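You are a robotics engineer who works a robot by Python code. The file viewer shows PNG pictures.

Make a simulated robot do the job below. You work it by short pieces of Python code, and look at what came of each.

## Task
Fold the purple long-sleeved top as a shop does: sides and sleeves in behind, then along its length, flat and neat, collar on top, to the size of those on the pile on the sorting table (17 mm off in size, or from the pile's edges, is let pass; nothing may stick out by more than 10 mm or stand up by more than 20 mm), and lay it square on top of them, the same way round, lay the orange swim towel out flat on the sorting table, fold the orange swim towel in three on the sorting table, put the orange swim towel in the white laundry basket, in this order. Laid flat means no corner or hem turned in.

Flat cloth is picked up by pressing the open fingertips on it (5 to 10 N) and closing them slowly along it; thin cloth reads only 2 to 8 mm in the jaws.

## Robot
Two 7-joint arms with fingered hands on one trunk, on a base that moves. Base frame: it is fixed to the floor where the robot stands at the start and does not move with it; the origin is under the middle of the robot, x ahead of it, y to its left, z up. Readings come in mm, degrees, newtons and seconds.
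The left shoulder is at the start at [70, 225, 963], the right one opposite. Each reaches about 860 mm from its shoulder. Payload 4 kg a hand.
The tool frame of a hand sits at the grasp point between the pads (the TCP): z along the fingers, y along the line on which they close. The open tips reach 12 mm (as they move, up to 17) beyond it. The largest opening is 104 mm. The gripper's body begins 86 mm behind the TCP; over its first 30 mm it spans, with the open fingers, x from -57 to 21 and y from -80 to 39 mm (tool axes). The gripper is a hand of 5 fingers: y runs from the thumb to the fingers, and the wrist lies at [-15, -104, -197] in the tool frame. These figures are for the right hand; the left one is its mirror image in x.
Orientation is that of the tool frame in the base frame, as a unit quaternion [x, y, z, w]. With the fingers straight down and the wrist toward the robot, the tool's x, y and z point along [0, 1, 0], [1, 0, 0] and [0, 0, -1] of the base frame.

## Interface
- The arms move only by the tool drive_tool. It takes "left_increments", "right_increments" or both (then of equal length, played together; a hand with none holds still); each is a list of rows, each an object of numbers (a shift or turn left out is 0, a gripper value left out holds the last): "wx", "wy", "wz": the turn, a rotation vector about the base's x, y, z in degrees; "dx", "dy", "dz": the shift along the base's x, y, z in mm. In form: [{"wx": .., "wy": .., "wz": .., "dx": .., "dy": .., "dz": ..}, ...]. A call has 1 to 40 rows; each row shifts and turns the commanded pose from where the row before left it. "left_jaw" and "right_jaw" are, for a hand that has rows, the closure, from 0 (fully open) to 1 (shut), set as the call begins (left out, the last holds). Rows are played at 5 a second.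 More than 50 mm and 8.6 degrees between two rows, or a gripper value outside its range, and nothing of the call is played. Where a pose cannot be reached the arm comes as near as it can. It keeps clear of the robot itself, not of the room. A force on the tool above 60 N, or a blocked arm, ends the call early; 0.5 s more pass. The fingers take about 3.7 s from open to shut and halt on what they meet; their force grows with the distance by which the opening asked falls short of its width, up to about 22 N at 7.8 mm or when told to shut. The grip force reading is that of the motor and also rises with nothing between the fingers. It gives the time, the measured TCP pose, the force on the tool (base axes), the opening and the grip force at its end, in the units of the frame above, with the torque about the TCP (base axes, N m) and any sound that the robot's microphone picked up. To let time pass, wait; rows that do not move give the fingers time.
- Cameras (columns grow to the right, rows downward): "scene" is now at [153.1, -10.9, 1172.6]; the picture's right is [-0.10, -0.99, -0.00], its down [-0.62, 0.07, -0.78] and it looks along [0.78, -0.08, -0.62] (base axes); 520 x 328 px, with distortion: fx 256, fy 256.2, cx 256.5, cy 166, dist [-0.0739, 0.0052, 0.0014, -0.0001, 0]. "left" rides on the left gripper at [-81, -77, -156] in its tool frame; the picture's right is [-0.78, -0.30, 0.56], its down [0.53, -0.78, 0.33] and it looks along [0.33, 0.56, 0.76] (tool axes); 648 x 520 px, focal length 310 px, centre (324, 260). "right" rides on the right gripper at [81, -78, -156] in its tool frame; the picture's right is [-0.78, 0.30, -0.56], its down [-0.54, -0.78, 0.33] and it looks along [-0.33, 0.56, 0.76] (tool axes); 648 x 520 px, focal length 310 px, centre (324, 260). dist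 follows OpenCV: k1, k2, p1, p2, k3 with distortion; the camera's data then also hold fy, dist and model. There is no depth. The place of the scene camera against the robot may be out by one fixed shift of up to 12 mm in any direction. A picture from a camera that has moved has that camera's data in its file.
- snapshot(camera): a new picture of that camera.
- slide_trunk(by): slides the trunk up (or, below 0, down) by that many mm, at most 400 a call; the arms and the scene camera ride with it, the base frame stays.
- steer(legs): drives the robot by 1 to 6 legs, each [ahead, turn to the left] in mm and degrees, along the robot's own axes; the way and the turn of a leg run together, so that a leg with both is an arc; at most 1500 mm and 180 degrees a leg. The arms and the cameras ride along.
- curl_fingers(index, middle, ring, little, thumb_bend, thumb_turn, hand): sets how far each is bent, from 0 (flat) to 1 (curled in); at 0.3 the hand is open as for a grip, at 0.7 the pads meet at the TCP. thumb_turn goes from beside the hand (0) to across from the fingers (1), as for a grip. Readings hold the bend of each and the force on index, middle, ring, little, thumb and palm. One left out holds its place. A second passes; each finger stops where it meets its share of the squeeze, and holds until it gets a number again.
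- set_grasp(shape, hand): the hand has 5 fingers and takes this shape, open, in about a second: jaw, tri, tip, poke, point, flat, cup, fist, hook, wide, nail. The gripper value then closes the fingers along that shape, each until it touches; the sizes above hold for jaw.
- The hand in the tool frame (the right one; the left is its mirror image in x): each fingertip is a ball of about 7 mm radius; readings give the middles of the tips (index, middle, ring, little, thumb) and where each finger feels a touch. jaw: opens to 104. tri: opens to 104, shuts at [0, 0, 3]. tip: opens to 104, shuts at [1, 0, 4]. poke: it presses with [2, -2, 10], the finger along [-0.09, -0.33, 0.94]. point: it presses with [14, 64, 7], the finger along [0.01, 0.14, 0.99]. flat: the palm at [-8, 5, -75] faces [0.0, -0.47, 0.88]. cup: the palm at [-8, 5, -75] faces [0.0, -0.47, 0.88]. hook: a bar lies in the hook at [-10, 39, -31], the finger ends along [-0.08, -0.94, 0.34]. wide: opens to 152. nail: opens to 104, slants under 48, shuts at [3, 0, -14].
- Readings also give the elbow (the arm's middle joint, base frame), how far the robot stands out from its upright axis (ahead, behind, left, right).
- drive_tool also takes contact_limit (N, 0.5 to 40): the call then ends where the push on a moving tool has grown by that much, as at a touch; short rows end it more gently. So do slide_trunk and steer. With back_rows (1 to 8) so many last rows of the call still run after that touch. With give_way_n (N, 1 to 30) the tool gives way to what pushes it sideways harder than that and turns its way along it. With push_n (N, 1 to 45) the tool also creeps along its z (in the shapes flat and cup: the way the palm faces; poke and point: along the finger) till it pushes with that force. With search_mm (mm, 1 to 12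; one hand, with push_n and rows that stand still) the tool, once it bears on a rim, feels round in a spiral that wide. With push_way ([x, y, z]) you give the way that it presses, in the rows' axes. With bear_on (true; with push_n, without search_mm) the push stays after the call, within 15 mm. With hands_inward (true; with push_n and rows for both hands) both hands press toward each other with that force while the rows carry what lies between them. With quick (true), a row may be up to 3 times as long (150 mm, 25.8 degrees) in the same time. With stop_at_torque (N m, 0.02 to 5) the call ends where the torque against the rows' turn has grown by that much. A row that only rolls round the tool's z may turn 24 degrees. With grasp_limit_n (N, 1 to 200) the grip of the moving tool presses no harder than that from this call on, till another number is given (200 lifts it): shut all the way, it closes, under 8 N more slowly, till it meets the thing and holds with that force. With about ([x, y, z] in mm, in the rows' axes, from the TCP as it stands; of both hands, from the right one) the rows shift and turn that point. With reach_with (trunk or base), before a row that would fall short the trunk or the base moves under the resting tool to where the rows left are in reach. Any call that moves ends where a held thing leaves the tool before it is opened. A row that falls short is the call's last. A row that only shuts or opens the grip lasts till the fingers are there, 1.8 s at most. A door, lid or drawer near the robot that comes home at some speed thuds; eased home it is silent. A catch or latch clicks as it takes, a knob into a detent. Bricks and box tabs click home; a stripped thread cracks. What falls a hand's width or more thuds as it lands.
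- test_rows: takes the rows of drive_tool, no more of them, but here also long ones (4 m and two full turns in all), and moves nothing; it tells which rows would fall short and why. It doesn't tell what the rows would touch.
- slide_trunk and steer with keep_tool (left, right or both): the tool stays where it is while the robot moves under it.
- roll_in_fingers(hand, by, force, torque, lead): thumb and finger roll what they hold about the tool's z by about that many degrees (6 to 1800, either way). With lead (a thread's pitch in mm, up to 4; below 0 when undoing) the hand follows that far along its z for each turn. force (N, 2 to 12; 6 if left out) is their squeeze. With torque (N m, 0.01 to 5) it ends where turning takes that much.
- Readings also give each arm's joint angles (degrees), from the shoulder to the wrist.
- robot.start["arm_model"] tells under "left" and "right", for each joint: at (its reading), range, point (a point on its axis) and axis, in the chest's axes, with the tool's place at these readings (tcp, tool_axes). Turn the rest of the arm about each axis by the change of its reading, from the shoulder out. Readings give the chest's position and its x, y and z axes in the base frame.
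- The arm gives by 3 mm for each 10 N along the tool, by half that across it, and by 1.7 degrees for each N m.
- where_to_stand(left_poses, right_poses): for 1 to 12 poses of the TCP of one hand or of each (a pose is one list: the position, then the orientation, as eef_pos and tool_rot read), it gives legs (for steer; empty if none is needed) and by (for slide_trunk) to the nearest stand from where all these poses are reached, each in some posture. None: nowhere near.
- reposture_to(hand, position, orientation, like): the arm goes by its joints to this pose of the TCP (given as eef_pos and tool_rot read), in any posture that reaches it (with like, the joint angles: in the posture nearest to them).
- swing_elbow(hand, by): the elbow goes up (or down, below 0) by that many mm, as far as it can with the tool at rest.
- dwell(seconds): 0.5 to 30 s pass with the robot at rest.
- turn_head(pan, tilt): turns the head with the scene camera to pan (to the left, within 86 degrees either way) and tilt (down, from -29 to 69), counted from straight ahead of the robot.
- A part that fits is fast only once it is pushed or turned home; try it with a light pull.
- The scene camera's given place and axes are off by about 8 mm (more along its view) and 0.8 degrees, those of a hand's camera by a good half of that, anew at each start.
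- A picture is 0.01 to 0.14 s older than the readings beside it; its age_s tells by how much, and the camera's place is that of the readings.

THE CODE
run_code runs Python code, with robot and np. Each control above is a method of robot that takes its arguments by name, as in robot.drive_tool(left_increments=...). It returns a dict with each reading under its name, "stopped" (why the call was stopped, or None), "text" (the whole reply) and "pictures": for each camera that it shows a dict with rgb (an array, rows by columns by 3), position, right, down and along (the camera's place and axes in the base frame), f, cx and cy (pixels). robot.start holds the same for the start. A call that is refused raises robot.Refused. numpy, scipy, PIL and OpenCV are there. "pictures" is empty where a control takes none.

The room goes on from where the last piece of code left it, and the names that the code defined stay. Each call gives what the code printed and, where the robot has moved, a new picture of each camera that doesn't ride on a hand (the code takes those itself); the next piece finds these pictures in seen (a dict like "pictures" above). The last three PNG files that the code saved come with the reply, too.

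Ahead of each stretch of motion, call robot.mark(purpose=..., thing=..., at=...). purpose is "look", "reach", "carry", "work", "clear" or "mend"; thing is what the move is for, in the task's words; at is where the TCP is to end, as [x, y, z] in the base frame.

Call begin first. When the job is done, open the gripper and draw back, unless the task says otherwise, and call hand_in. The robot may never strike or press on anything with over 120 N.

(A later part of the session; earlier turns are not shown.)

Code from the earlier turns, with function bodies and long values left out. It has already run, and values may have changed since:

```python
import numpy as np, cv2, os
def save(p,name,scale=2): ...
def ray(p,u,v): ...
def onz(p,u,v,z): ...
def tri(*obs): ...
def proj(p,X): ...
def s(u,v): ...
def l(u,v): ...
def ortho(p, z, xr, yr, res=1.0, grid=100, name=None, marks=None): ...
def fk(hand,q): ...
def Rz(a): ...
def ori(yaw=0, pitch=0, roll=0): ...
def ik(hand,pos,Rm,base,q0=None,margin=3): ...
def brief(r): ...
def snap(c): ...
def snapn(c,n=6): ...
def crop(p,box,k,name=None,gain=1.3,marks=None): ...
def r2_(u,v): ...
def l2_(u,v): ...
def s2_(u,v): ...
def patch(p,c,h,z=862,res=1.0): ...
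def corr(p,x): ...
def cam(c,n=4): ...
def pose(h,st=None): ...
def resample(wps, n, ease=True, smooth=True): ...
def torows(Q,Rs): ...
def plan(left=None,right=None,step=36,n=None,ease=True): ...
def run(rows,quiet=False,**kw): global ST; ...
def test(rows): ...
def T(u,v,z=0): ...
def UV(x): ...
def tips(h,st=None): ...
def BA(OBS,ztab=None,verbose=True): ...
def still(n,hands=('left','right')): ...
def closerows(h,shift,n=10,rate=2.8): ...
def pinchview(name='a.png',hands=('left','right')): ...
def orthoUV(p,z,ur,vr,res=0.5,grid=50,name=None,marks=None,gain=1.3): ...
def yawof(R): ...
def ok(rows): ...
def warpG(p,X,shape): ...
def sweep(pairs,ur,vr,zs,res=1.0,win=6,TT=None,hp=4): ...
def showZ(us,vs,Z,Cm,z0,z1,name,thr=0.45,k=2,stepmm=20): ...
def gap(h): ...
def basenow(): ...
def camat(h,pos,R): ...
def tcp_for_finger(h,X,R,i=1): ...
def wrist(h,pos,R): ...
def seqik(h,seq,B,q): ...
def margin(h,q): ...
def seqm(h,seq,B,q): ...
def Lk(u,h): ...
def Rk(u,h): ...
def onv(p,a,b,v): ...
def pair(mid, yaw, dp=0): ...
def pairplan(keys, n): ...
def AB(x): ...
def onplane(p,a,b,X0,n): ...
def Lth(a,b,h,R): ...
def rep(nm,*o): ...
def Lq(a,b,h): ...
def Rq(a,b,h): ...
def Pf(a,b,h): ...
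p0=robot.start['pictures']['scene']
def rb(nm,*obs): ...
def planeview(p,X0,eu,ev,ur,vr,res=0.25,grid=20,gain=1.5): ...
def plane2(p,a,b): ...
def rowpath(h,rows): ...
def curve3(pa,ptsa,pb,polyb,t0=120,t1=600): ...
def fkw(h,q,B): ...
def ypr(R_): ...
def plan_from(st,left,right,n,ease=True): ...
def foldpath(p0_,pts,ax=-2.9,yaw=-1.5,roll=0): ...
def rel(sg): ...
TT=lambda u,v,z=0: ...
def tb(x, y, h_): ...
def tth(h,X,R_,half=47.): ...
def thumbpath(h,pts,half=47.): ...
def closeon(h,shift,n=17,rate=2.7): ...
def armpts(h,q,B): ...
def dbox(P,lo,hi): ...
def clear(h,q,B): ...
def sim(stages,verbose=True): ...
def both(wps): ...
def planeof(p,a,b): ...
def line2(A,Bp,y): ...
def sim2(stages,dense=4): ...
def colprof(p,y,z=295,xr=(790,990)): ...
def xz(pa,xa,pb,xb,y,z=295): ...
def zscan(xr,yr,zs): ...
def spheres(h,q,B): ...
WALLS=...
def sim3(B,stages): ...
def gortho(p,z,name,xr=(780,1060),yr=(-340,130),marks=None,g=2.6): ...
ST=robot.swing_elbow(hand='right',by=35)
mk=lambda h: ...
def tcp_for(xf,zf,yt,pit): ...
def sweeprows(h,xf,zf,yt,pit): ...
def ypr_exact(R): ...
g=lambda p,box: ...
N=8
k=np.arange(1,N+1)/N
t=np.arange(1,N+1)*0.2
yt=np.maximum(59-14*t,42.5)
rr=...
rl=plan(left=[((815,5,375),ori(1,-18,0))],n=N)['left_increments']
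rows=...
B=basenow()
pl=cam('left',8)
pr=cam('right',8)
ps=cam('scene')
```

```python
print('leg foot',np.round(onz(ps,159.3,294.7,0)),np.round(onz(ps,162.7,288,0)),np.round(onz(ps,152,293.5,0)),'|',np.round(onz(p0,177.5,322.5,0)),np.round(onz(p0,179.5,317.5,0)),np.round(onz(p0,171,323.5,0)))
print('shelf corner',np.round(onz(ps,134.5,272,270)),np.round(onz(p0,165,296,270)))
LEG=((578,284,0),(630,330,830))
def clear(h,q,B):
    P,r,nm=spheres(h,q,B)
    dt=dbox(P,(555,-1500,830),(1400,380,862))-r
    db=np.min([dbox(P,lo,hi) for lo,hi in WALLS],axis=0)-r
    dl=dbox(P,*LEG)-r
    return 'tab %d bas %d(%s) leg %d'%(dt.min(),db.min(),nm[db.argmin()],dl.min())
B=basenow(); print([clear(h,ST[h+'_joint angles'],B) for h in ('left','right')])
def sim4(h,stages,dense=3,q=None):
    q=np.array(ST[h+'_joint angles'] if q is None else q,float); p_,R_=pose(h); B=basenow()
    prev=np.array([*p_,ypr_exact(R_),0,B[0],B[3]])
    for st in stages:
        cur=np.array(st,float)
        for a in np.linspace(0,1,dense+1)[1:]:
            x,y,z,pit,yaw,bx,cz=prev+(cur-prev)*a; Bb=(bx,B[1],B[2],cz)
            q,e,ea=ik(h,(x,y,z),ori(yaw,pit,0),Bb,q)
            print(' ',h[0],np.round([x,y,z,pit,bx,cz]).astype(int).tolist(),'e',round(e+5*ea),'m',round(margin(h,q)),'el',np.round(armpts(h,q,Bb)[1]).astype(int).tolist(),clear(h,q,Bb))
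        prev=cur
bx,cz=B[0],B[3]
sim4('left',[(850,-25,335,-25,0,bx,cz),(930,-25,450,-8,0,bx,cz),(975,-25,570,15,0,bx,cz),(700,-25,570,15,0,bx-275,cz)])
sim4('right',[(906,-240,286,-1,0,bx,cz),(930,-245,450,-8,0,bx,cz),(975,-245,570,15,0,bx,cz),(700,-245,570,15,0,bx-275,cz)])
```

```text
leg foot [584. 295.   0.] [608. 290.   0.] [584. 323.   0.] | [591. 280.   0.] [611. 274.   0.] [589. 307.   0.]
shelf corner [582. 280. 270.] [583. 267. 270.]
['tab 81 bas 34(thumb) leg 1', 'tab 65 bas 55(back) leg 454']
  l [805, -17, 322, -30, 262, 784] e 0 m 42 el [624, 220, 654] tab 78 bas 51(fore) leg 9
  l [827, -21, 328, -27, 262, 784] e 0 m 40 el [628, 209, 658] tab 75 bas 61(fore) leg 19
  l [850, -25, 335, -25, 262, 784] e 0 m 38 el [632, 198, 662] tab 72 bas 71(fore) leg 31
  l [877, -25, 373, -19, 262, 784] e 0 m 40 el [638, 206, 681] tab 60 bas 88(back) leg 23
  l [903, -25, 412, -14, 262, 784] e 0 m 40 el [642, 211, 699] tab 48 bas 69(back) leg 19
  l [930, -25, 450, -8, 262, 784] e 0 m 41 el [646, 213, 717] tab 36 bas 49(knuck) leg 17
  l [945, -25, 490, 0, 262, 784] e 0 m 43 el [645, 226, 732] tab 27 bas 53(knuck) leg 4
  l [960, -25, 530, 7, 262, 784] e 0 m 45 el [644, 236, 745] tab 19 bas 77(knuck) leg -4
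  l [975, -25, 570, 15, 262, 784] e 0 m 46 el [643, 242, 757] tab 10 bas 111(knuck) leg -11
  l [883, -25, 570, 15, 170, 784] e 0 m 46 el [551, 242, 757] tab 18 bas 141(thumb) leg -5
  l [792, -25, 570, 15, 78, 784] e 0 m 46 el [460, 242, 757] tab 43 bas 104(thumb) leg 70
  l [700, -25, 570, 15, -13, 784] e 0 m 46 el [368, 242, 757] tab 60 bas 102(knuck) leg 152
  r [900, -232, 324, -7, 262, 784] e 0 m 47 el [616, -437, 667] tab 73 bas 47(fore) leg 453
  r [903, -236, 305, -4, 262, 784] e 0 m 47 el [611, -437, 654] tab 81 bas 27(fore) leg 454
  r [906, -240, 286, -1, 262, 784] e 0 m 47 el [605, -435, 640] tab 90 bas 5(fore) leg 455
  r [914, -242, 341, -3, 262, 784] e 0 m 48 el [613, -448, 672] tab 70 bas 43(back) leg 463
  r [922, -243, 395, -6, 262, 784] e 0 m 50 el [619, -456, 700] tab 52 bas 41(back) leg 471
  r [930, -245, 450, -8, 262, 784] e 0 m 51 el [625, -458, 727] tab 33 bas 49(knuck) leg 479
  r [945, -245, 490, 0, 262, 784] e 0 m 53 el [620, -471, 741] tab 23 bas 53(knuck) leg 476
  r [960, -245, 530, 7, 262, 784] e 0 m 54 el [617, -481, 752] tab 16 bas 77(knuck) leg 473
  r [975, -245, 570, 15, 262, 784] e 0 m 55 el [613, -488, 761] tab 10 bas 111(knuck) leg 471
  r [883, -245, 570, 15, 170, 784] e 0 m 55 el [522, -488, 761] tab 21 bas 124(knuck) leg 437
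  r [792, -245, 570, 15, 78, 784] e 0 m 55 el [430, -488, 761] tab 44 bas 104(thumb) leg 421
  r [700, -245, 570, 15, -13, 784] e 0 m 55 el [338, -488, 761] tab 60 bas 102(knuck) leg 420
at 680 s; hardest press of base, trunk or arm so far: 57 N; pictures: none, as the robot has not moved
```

```python
sim4('left',[(860,-25,340,-24,0,bx,cz),(955,-28,440,-7,0,bx,cz),(815,-28,440,-7,0,bx-140,cz),(830,-28,520,5,0,bx-140,cz),(815,-28,575,22,0,bx-140,cz),(500,-28,575,22,0,bx-455,cz)])
sim4('right',[(906,-236,286,-2,0,bx,cz),(955,-240,440,-7,0,bx,cz),(815,-240,440,-7,0,bx-140,cz),(830,-240,520,5,0,bx-140,cz),(815,-240,575,22,0,bx-140,cz),(500,-240,575,22,0,bx-455,cz)])
```

```text
l [808, -17, 324, -29, 262, 784] e 0 m 42 el [624, 219, 655] tab 77 bas 53(fore) leg 10
  l [834, -21, 332, -27, 262, 784] e 0 m 40 el [629, 207, 660] tab 74 bas 65(fore) leg 21
  l [860, -25, 340, -24, 262, 784] e 0 m 38 el [634, 194, 664] tab 70 bas 76(fore) leg 34
  l [892, -26, 373, -18, 262, 784] e 0 m 38 el [640, 196, 681] tab 59 bas 74(back) leg 33
  l [923, -27, 407, -13, 262, 784] e 0 m 38 el [645, 195, 697] tab 49 bas 51(back) leg 35
  l [955, -28, 440, -7, 262, 784] e 0 m 37 el [649, 191, 712] tab 39 bas 25(knuck) leg 40
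  l [908, -28, 440, -7, 215, 784] e 0 m 37 el [603, 191, 712] tab 50 bas 72(knuck) leg 38
  l [862, -28, 440, -7, 168, 784] e 0 m 37 el [556, 191, 712] tab 60 bas 84(thumb) leg 40
  l [815, -28, 440, -7, 122, 784] e 0 m 37 el [509, 191, 712] tab 71 bas 37(thumb) leg 60
  l [820, -28, 467, -3, 122, 784] e 0 m 39 el [509, 203, 723] tab 61 bas 47(thumb) leg 51
  l [825, -28, 493, 1, 122, 784] e 0 m 41 el [509, 213, 734] tab 51 bas 63(thumb) leg 44
  l [830, -28, 520, 5, 122, 784] e 0 m 42 el [508, 221, 744] tab 42 bas 81(thumb) leg 38
  l [825, -28, 538, 11, 122, 784] e 0 m 45 el [504, 236, 747] tab 42 bas 88(thumb) leg 33
  l [820, -28, 557, 16, 122, 784] e 0 m 47 el [500, 248, 749] tab 42 bas 96(thumb) leg 30
  l [815, -28, 575, 22, 122, 784] e 0 m 49 el [496, 258, 750] tab 44 bas 105(thumb) leg 30
  l [710, -28, 575, 22, 17, 784] e 0 m 49 el [391, 258, 750] tab 75 bas 109(knuck) leg 132
  l [605, -28, 575, 22, -88, 784] e 0 m 49 el [286, 258, 750] tab 118 bas 136(knuck) leg 226
  l [500, -28, 575, 22, -193, 784] e 0 m 49 el [181, 258, 750] tab 154 bas 212(knuck) leg 277
  r [900, -231, 324, -8, 262, 784] e 0 m 47 el [617, -436, 667] tab 72 bas 48(fore) leg 453
  r [903, -233, 305, -5, 262, 784] e 0 m 47 el [612, -433, 655] tab 81 bas 29(fore) leg 453
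  r [906, -236, 286, -2, 262, 784] e 0 m 46 el [607, -430, 641] tab 89 bas 8(fore) leg 453
  r [922, -237, 337, -4, 262, 784] e 0 m 47 el [617, -437, 670] tab 71 bas 47(back) leg 463
  r [939, -239, 389, -5, 262, 784] e 0 m 48 el [625, -439, 696] tab 53 bas 43(knuck) leg 474
  r [955, -240, 440, -7, 262, 784] e 0 m 47 el [633, -436, 720] tab 37 bas 25(knuck) leg 486
  r [908, -240, 440, -7, 215, 784] e 0 m 47 el [586, -436, 720] tab 46 bas 50(back) leg 464
  r [862, -240, 440, -7, 168, 784] e 0 m 47 el [540, -436, 720] tab 56 bas 50(back) leg 445
  r [815, -240, 440, -7, 122, 784] e 0 m 47 el [493, -436, 720] tab 71 bas 37(thumb) leg 431
  r [820, -240, 467, -3, 122, 784] e 0 m 49 el [490, -447, 731] tab 63 bas 47(thumb) leg 429
  r [825, -240, 493, 1, 122, 784] e 0 m 51 el [487, -457, 741] tab 56 bas 63(thumb) leg 427
  r [830, -240, 520, 5, 122, 784] e 0 m 53 el [485, -466, 750] tab 47 bas 81(thumb) leg 426
  r [825, -240, 538, 11, 122, 784] e 0 m 54 el [476, -481, 752] tab 48 bas 88(thumb) leg 422
  r [820, -240, 557, 16, 122, 784] e 0 m 54 el [469, -494, 752] tab 49 bas 96(thumb) leg 419
  r [815, -240, 575, 22, 122, 784] e 0 m 49 el [462, -504, 751] tab 52 bas 105(thumb) leg 417
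  r [710, -240, 575, 22, 17, 784] e 0 m 49 el [357, -504, 751] tab 75 bas 109(knuck) leg 415
  r [605, -240, 575, 22, -88, 784] e 0 m 49 el [252, -504, 751] tab 118 bas 136(knuck) leg 429
  r [500, -240, 575, 22, -193, 784] e 0 m 49 el [147, -504, 751] tab 154 bas 212(knuck) leg 467
at 680 s; hardest press of base, trunk or arm so far: 57 N; pictures: none, as the robot has not moved
```

```python
robot.mark(purpose='mend',thing='orange swim towel',at=[906,-236,286])
N=9; k=np.arange(1,N+1)/N
rr=sweeprows('right',np.interp(k,[0,.6,1],[940,965,965]),np.interp(k,[0,.6,1],[332,308,280.5]),[42.5]*N,np.interp(k,[0,.7,1],[-10.5,-3,-1.5]))
for r_ in rr: r_['dy']=-8/N
pL,_=pose('left')
rl=plan(left=[(pL+[25,-6,6],ori(1,-31,0)),((862,-25,340),ori(0,-24,0))],n=N)['left_increments']
rows={'left_increments':rl,'right_increments':rr}
if ok(rows):
    run(rows,right_jaw=0.32,quiet=True); print(np.round(tips('right'),1),ST['stopped'],ST['right_ft_force'],ST['left_elbow'])
    rows={'right_increments':[{'dx':-12/6}]*6}
    if ST['stopped'] is None and ok(rows): run(rows,right_jaw=0.0)
B=basenow(); print([clear(h,ST[h+'_joint angles'],B) for h in ('left','right')])
print(np.round(tips('right'),1))
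pl=cam('left',8); pr=cam('right',8)
gortho(pl,286,'l.png',xr=(740,1020),g=2.0); gortho(pr,286,'r.png',xr=(740,1020),g=2.0);
```

```text
[[ 963.5 -230.4  280.9]
 [ 964.6 -247.   280.8]
 [ 965.1 -263.3  285.1]
 [ 965.  -279.4  297.2]
 [ 877.9 -235.6  284.9]] None [0.5, -0.1, 1.3] [633.0, 192.0, 662.0]
t 683.6 stop None base [261.1, -91.4, -0.2] chest [261.4, -92.9, 783.6]
  left [862.3 -25.  340.3] [0.692, 0.692, -0.146, -0.147] F [ 2.3 -0.8 -1.8] w 32.0 gf 0.0 ff [0.0, 0.0, 0.0, 0.2, 0.1, 0.1] q [68, 14, -93, 58, 65, -64, 51]
  right [ 910.8 -237.1  285.7] [0.708, 0.706, -0.01, -0.009] F [2.6 0.5 1.1] w 104.0 gf 0.1 ff [0.0, 0.1, 0.0, 0.0, 0.0, 0.1] q [63, 23, -99, 62, 37, -42, 70]
['tab 72 bas 76(fore) leg 37', 'tab 90 bas 7(fore) leg 455']
[[ 969.8 -230.9  282. ]
 [ 969.6 -248.5  280.4]
 [ 970.6 -264.2  283.6]
 [ 968.5 -280.3  302.6]
 [ 851.5 -236.2  285.3]]
at 684 s; hardest press of base, trunk or arm so far: 57 N; pictures: scene, l.png, r.png
```

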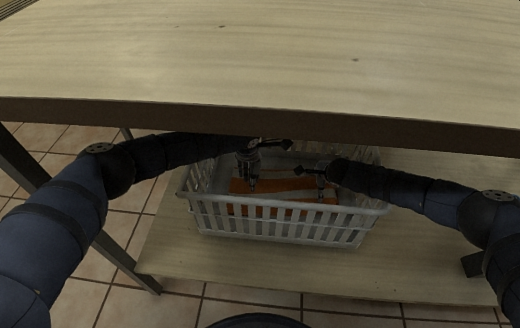

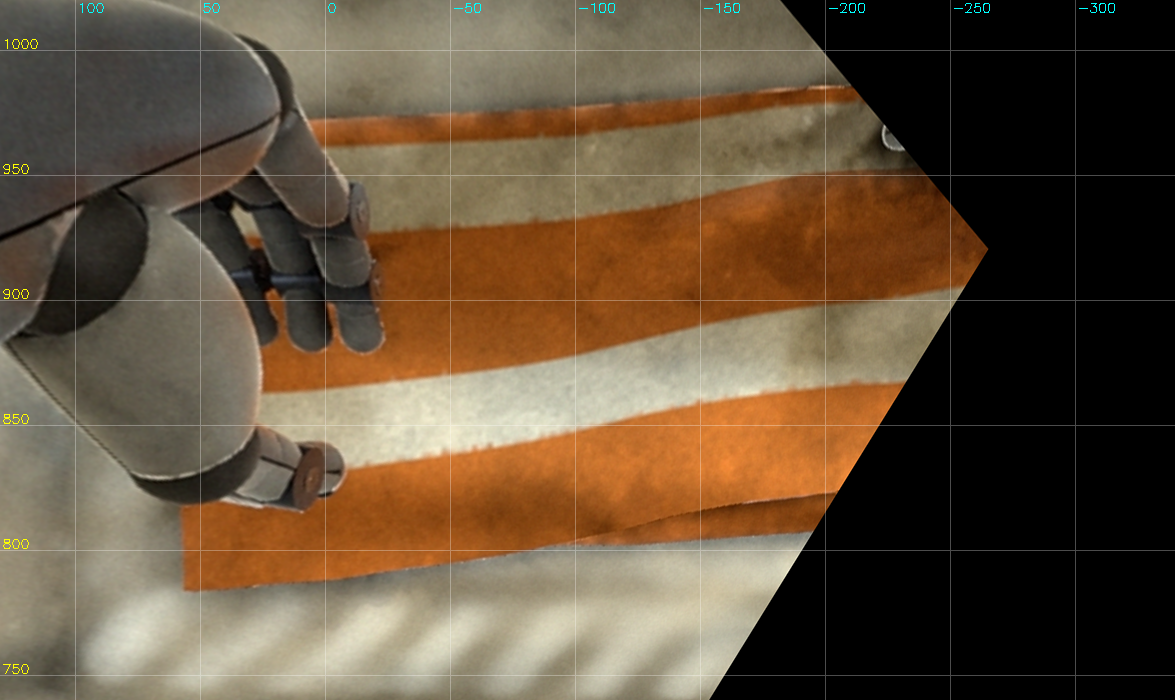

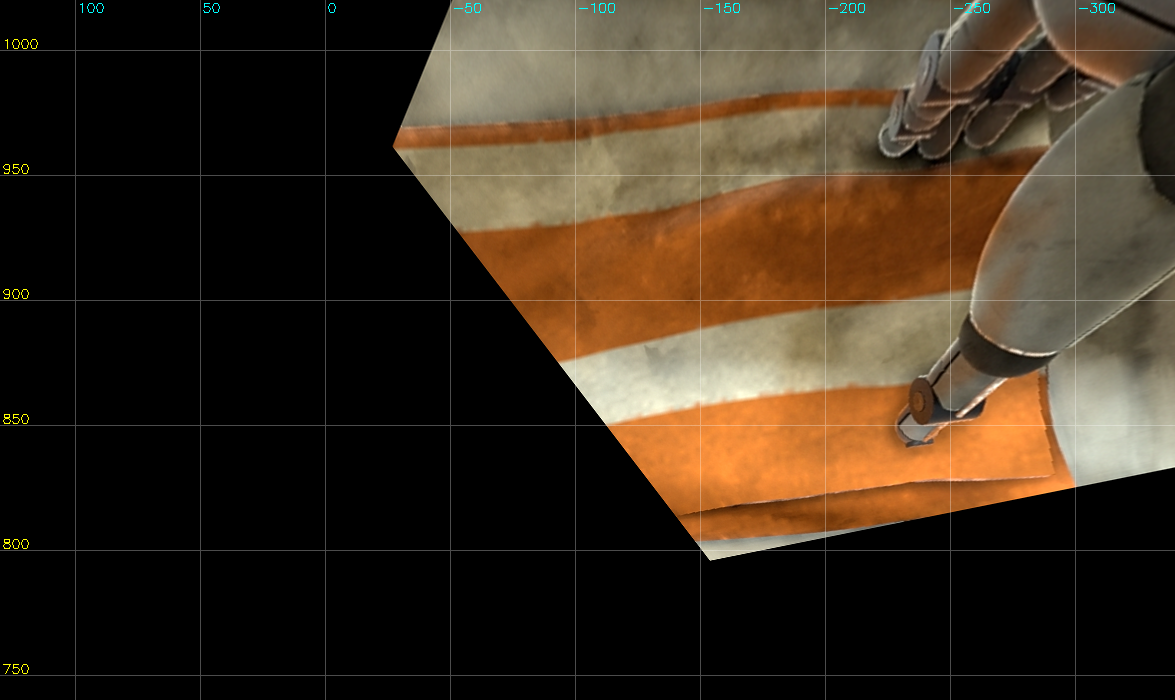

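```python
robot.mark(purpose='clear',thing='orange swim towel',at=[950,-134,440])
pR,_=pose('right')
rows=plan(left=[((950,-28,440),ori(0,-7,0))],right=[(pR+[2,0,35],ori(0,-3,0)),((950,-240,440),ori(0,-7,0))],n=9)
if ok(rows): run(rows,left_jaw=0.3,right_jaw=0.3)
B=basenow(); print([clear(h,ST[h+'_joint angles'],B) for h in ('left','right')],ST['left_elbow'],ST['right_elbow'])
pl=cam('left',8); pr=cam('right',8)
gortho(pl,284,'l.png',xr=(740,1040),g=2.0); gortho(pr,284,'r.png',xr=(740,1040),g=2.0);
ps=cam('scene'); crop(ps,(170,130,400,260),5,'s.png',2.4);
```

```text
t 686.4 stop None base [261.1, -91.4, -0.2] chest [261.6, -92.8, 783.7]
  left [949.9 -28.2 440. ] [0.706, 0.705, -0.047, -0.043] F [ 1.  -1.4 -1. ] w 73.0 gf 0.0 ff [0.1, 0.1, 0.0, 0.1, 0.1, 0.0] q [77, 15, -92, 60, 57, -60, 55]
  right [ 950.1 -240.1  439.4] [0.706, 0.705, -0.044, -0.041] F [1.7 1.2 1.5] w 72.8 gf 0.1 ff [0.0, 0.1, 0.0, 0.0, 0.0, 0.1] q [79, 25, -95, 66, 61, -56, 52]
['tab 41 bas 30(knuck) leg 36', 'tab 36 bas 31(knuck) leg 483'] [648.0, 195.0, 709.0] [632.0, -440.0, 722.0]
at 686 s; hardest press of base, trunk or arm so far: 57 N; pictures: scene, l.png, r.png, s.png
```

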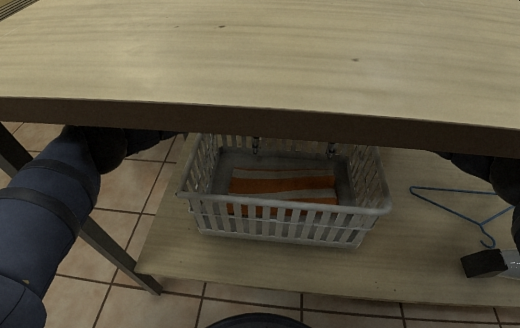

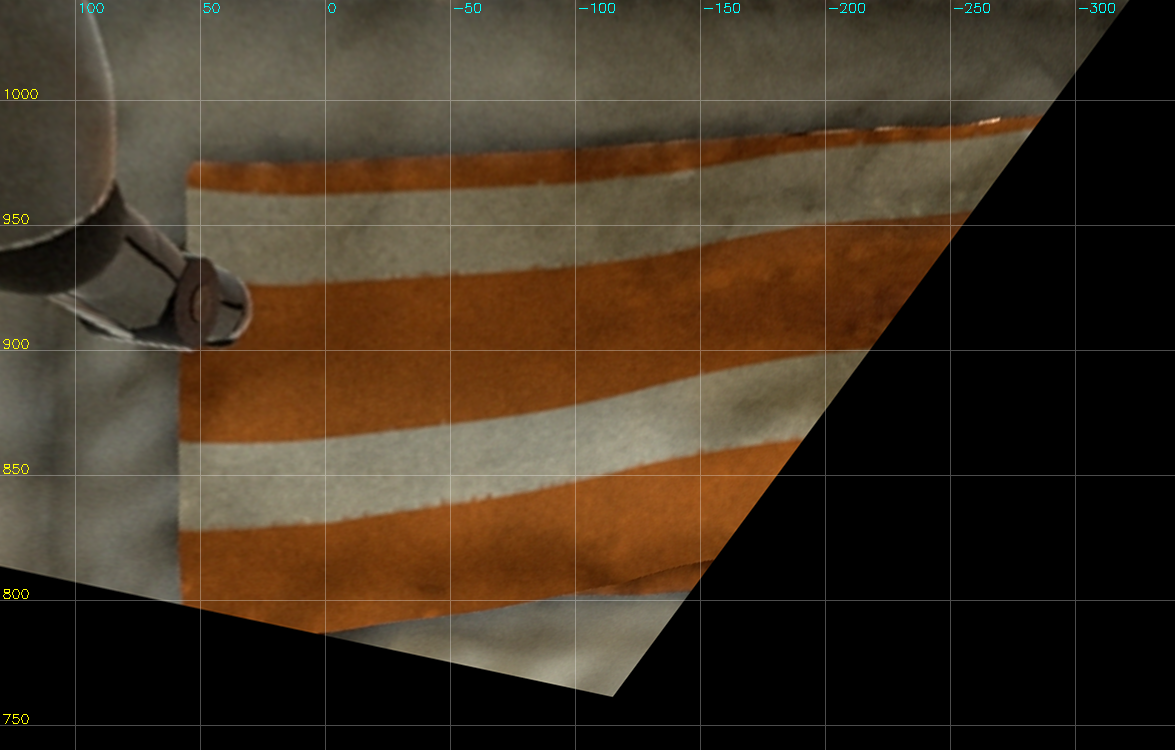

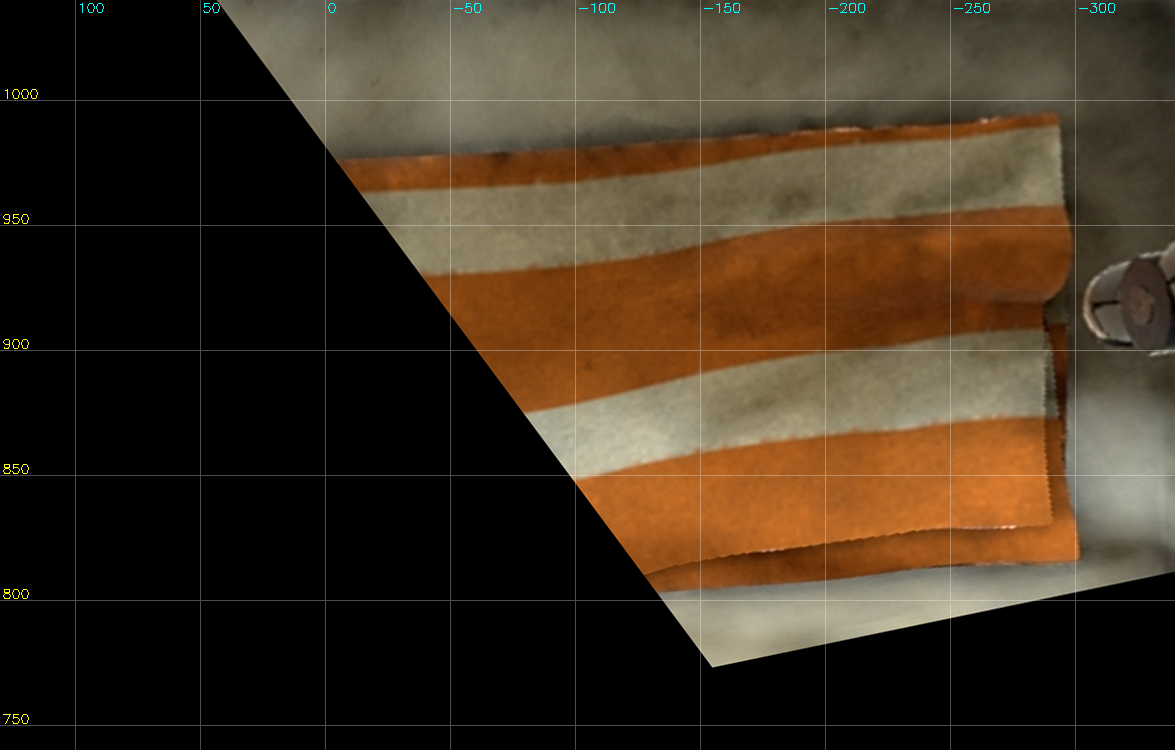

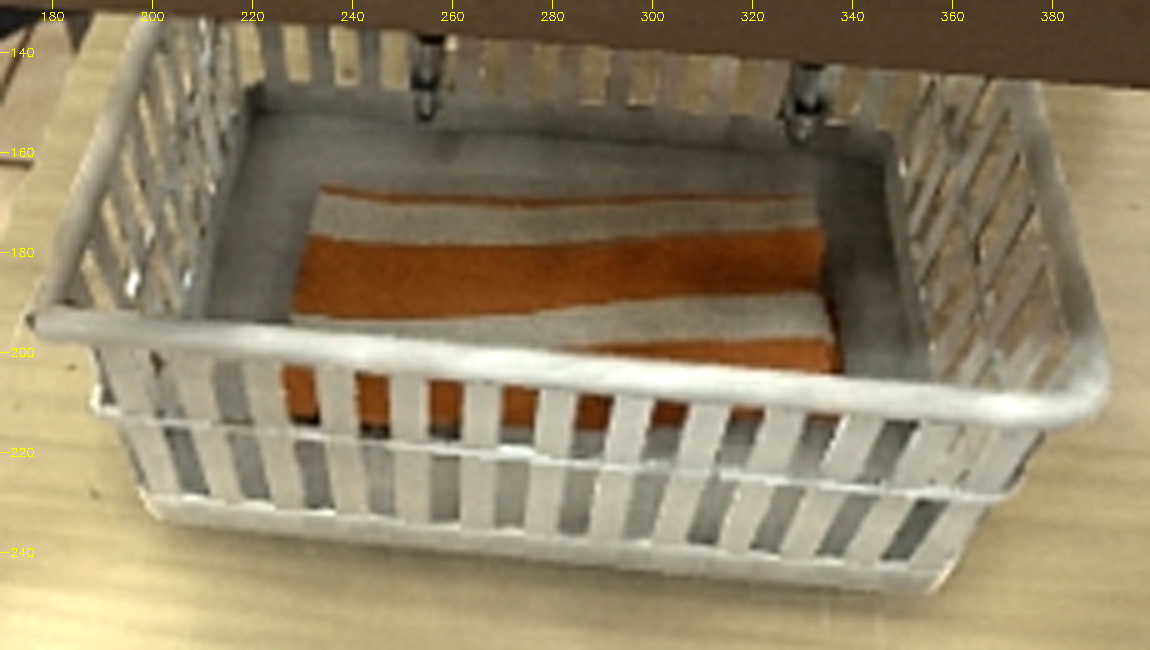

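```python
robot.mark(purpose='clear',thing='orange swim towel',at=[815,-134,440])
ST=robot.steer(legs=[[-135,0]]); brief(ST)
B=basenow(); print([clear(h,ST[h+'_joint angles'],B) for h in ('left','right')],ST['left_elbow'],ST['right_elbow'])
bx,cz=B[0],B[3]
for h in ('left','right'):
    y=pose(h)[0][1]
    sim4(h,[(815,y,520,3,0,bx,cz),(775,y,572,14,0,bx,cz),(640,y,585,25,0,bx,cz)])
```

```text
t 687.8 stop None base [125.2, -97.3, -0.3] chest [125.3, -92.4, 783.6]
  left [813.5 -29.5 438.9] [0.707, 0.704, -0.047, -0.044] F [ 0.  -2.6 -0.5] w 73.0 gf 0.1 ff [0.0, 0.0, 0.0, 0.0, 0.0, 0.0] q [77, 15, -92, 60, 57, -60, 55]
  right [ 813.1 -241.8  438.5] [0.707, 0.705, -0.044, -0.042] F [2.1 0.9 3.1] w 72.8 gf 0.0 ff [0.0, 0.0, 0.0, 0.1, 0.0, 0.0] q [79, 25, -95, 66, 61, -56, 52]
['tab 73 bas 37(thumb) leg 56', 'tab 69 bas 35(thumb) leg 431'] [511.0, 195.0, 709.0] [494.0, -440.0, 722.0]
  l [814, -30, 466, -4, 125, 784] e 0 m 40 el [512, 208, 720] tab 63 bas 43(thumb) leg 46
  l [814, -30, 493, 0, 125, 784] e 0 m 42 el [511, 219, 731] tab 52 bas 57(thumb) leg 38
  l [815, -30, 520, 3, 125, 784] e 0 m 44 el [510, 229, 742] tab 43 bas 76(thumb) leg 32
  l [802, -30, 537, 7, 125, 784] e 0 m 47 el [505, 244, 747] tab 41 bas 82(thumb) leg 27
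  l [788, -30, 555, 10, 125, 784] e 0 m 46 el [501, 257, 752] tab 40 bas 93(thumb) leg 26
  l [775, -30, 572, 14, 125, 784] e 0 m 43 el [497, 267, 756] tab 38 bas 106(thumb) leg 27
  l [730, -30, 576, 18, 125, 784] e 0 m 35 el [488, 284, 752] tab 47 bas 110(thumb) leg 34
  l [685, -30, 581, 21, 125, 784] e 0 m 24 el [483, 294, 747] tab 54 bas 115(knuck) leg 40
  l [640, -30, 585, 25, 125, 784] e 0 m 15 el [481, 295, 741] tab 60 bas 130(knuck) leg 41
  r [814, -242, 466, -4, 125, 784] e 0 m 51 el [491, -454, 733] tab 61 bas 42(thumb) leg 429
  r [814, -242, 493, 0, 125, 784] e 0 m 52 el [487, -465, 744] tab 54 bas 57(thumb) leg 427
  r [815, -242, 520, 3, 125, 784] e 0 m 53 el [483, -475, 754] tab 44 bas 76(thumb) leg 425
  r [802, -242, 537, 7, 125, 784] e 0 m 53 el [474, -491, 759] tab 42 bas 82(thumb) leg 421
  r [788, -242, 555, 10, 125, 784] e 0 m 49 el [466, -505, 762] tab 40 bas 93(thumb) leg 418
  r [775, -242, 572, 14, 125, 784] e 0 m 43 el [458, -516, 765] tab 38 bas 106(thumb) leg 417
  r [730, -242, 576, 18, 125, 784] e 0 m 31 el [440, -537, 761] tab 52 bas 110(thumb) leg 416
  r [685, -242, 581, 21, 125, 784] e 0 m 19 el [425, -552, 755] tab 74 bas 115(knuck) leg 418
  r [640, -242, 585, 25, 125, 784] e 0 m 9 el [414, -562, 749] tab 103 bas 130(knuck) leg 425
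at 688 s; hardest press of base, trunk or arm so far: 57 N; pictures: scene
```

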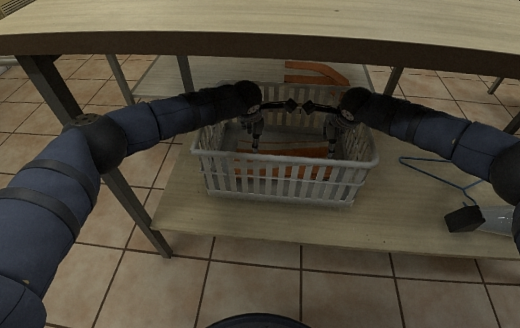

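```python
robot.mark(purpose='clear',thing='orange swim towel',at=[520,-136,590])
yl,yr=pose('left')[0][1],pose('right')[0][1]
rows=plan(left=[((838,yl,540),ori(0,-1,0))],right=[((838,yr,540),ori(0,-1,0))],n=6)
if ok(rows):
    run(rows,quiet=True); B=basenow(); print(ST['stopped'],[clear(h,ST[h+'_joint angles'],B) for h in ('left','right')])
    if ST['stopped'] is None:
        ST=robot.steer(legs=[[-120,0]]); B=basenow(); print(ST['stopped'],[clear(h,ST[h+'_joint angles'],B) for h in ('left','right')])
        yl,yr=pose('left')[0][1],pose('right')[0][1]
        rows=plan(left=[((640,yl+10,555),ori(0,12,0)),((510,yl+30,560),ori(0,25,0))],right=[((640,yr,555),ori(0,12,0)),((510,yr,560),ori(0,25,0))],n=10)
        if ST['stopped'] is None and ok(rows): run(rows,left_jaw=0.0,right_jaw=0.0)
B=basenow(); print([clear(h,ST[h+'_joint angles'],B) for h in ('left','right')])
ps=cam('scene'); save(ps,'s.png',2)
```

```text
None ['tab 28 bas 110(thumb) leg 44', 'tab 25 bas 99(knuck) leg 434']
None ['tab 46 bas 70(knuck) leg 139', 'tab 44 bas 70(knuck) leg 416']
t 693.2 stop None base [8.2, -91.6, -0.4] chest [5.5, -91.7, 783.9]
  left [510.2   0.6 559.8] [0.69, 0.691, 0.153, 0.153] F [ 2.5 -1.4  1.6] w 96.8 gf 0.1 ff [0.0, 0.0, 0.1, 0.1, 0.1, 0.0] q [80, 39, -99, 132, 12, -92, 98]
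  right [ 510.7 -243.   559.4] [0.692, 0.689, 0.153, 0.152] F [1.9 0.9 2.5] w 98.0 gf 0.1 ff [0.0, 0.1, 0.0, 0.1, 0.1, 0.0] q [79, 51, -99, 136, 10, -83, 94]
['tab 167 bas 197(knuck) leg 180', 'tab 168 bas 197(knuck) leg 467']
at 693 s; hardest press of base, trunk or arm so far: 57 N; pictures: scene, s.png
```

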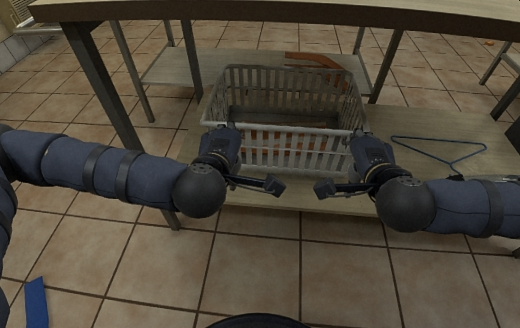

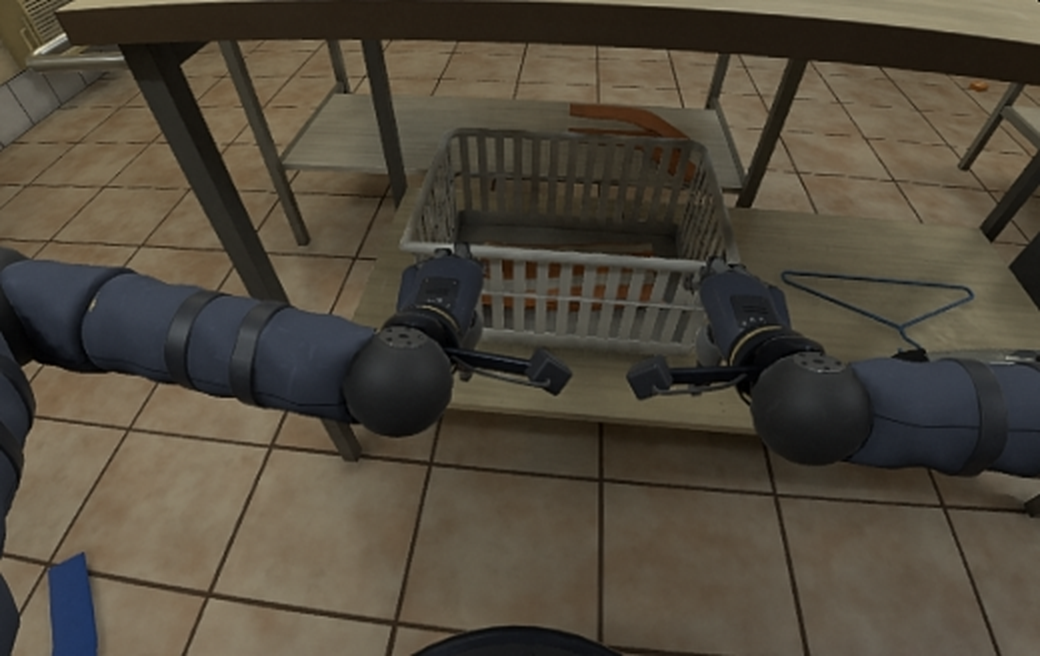

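Request:
hand_in()

```text
Handed in.
```

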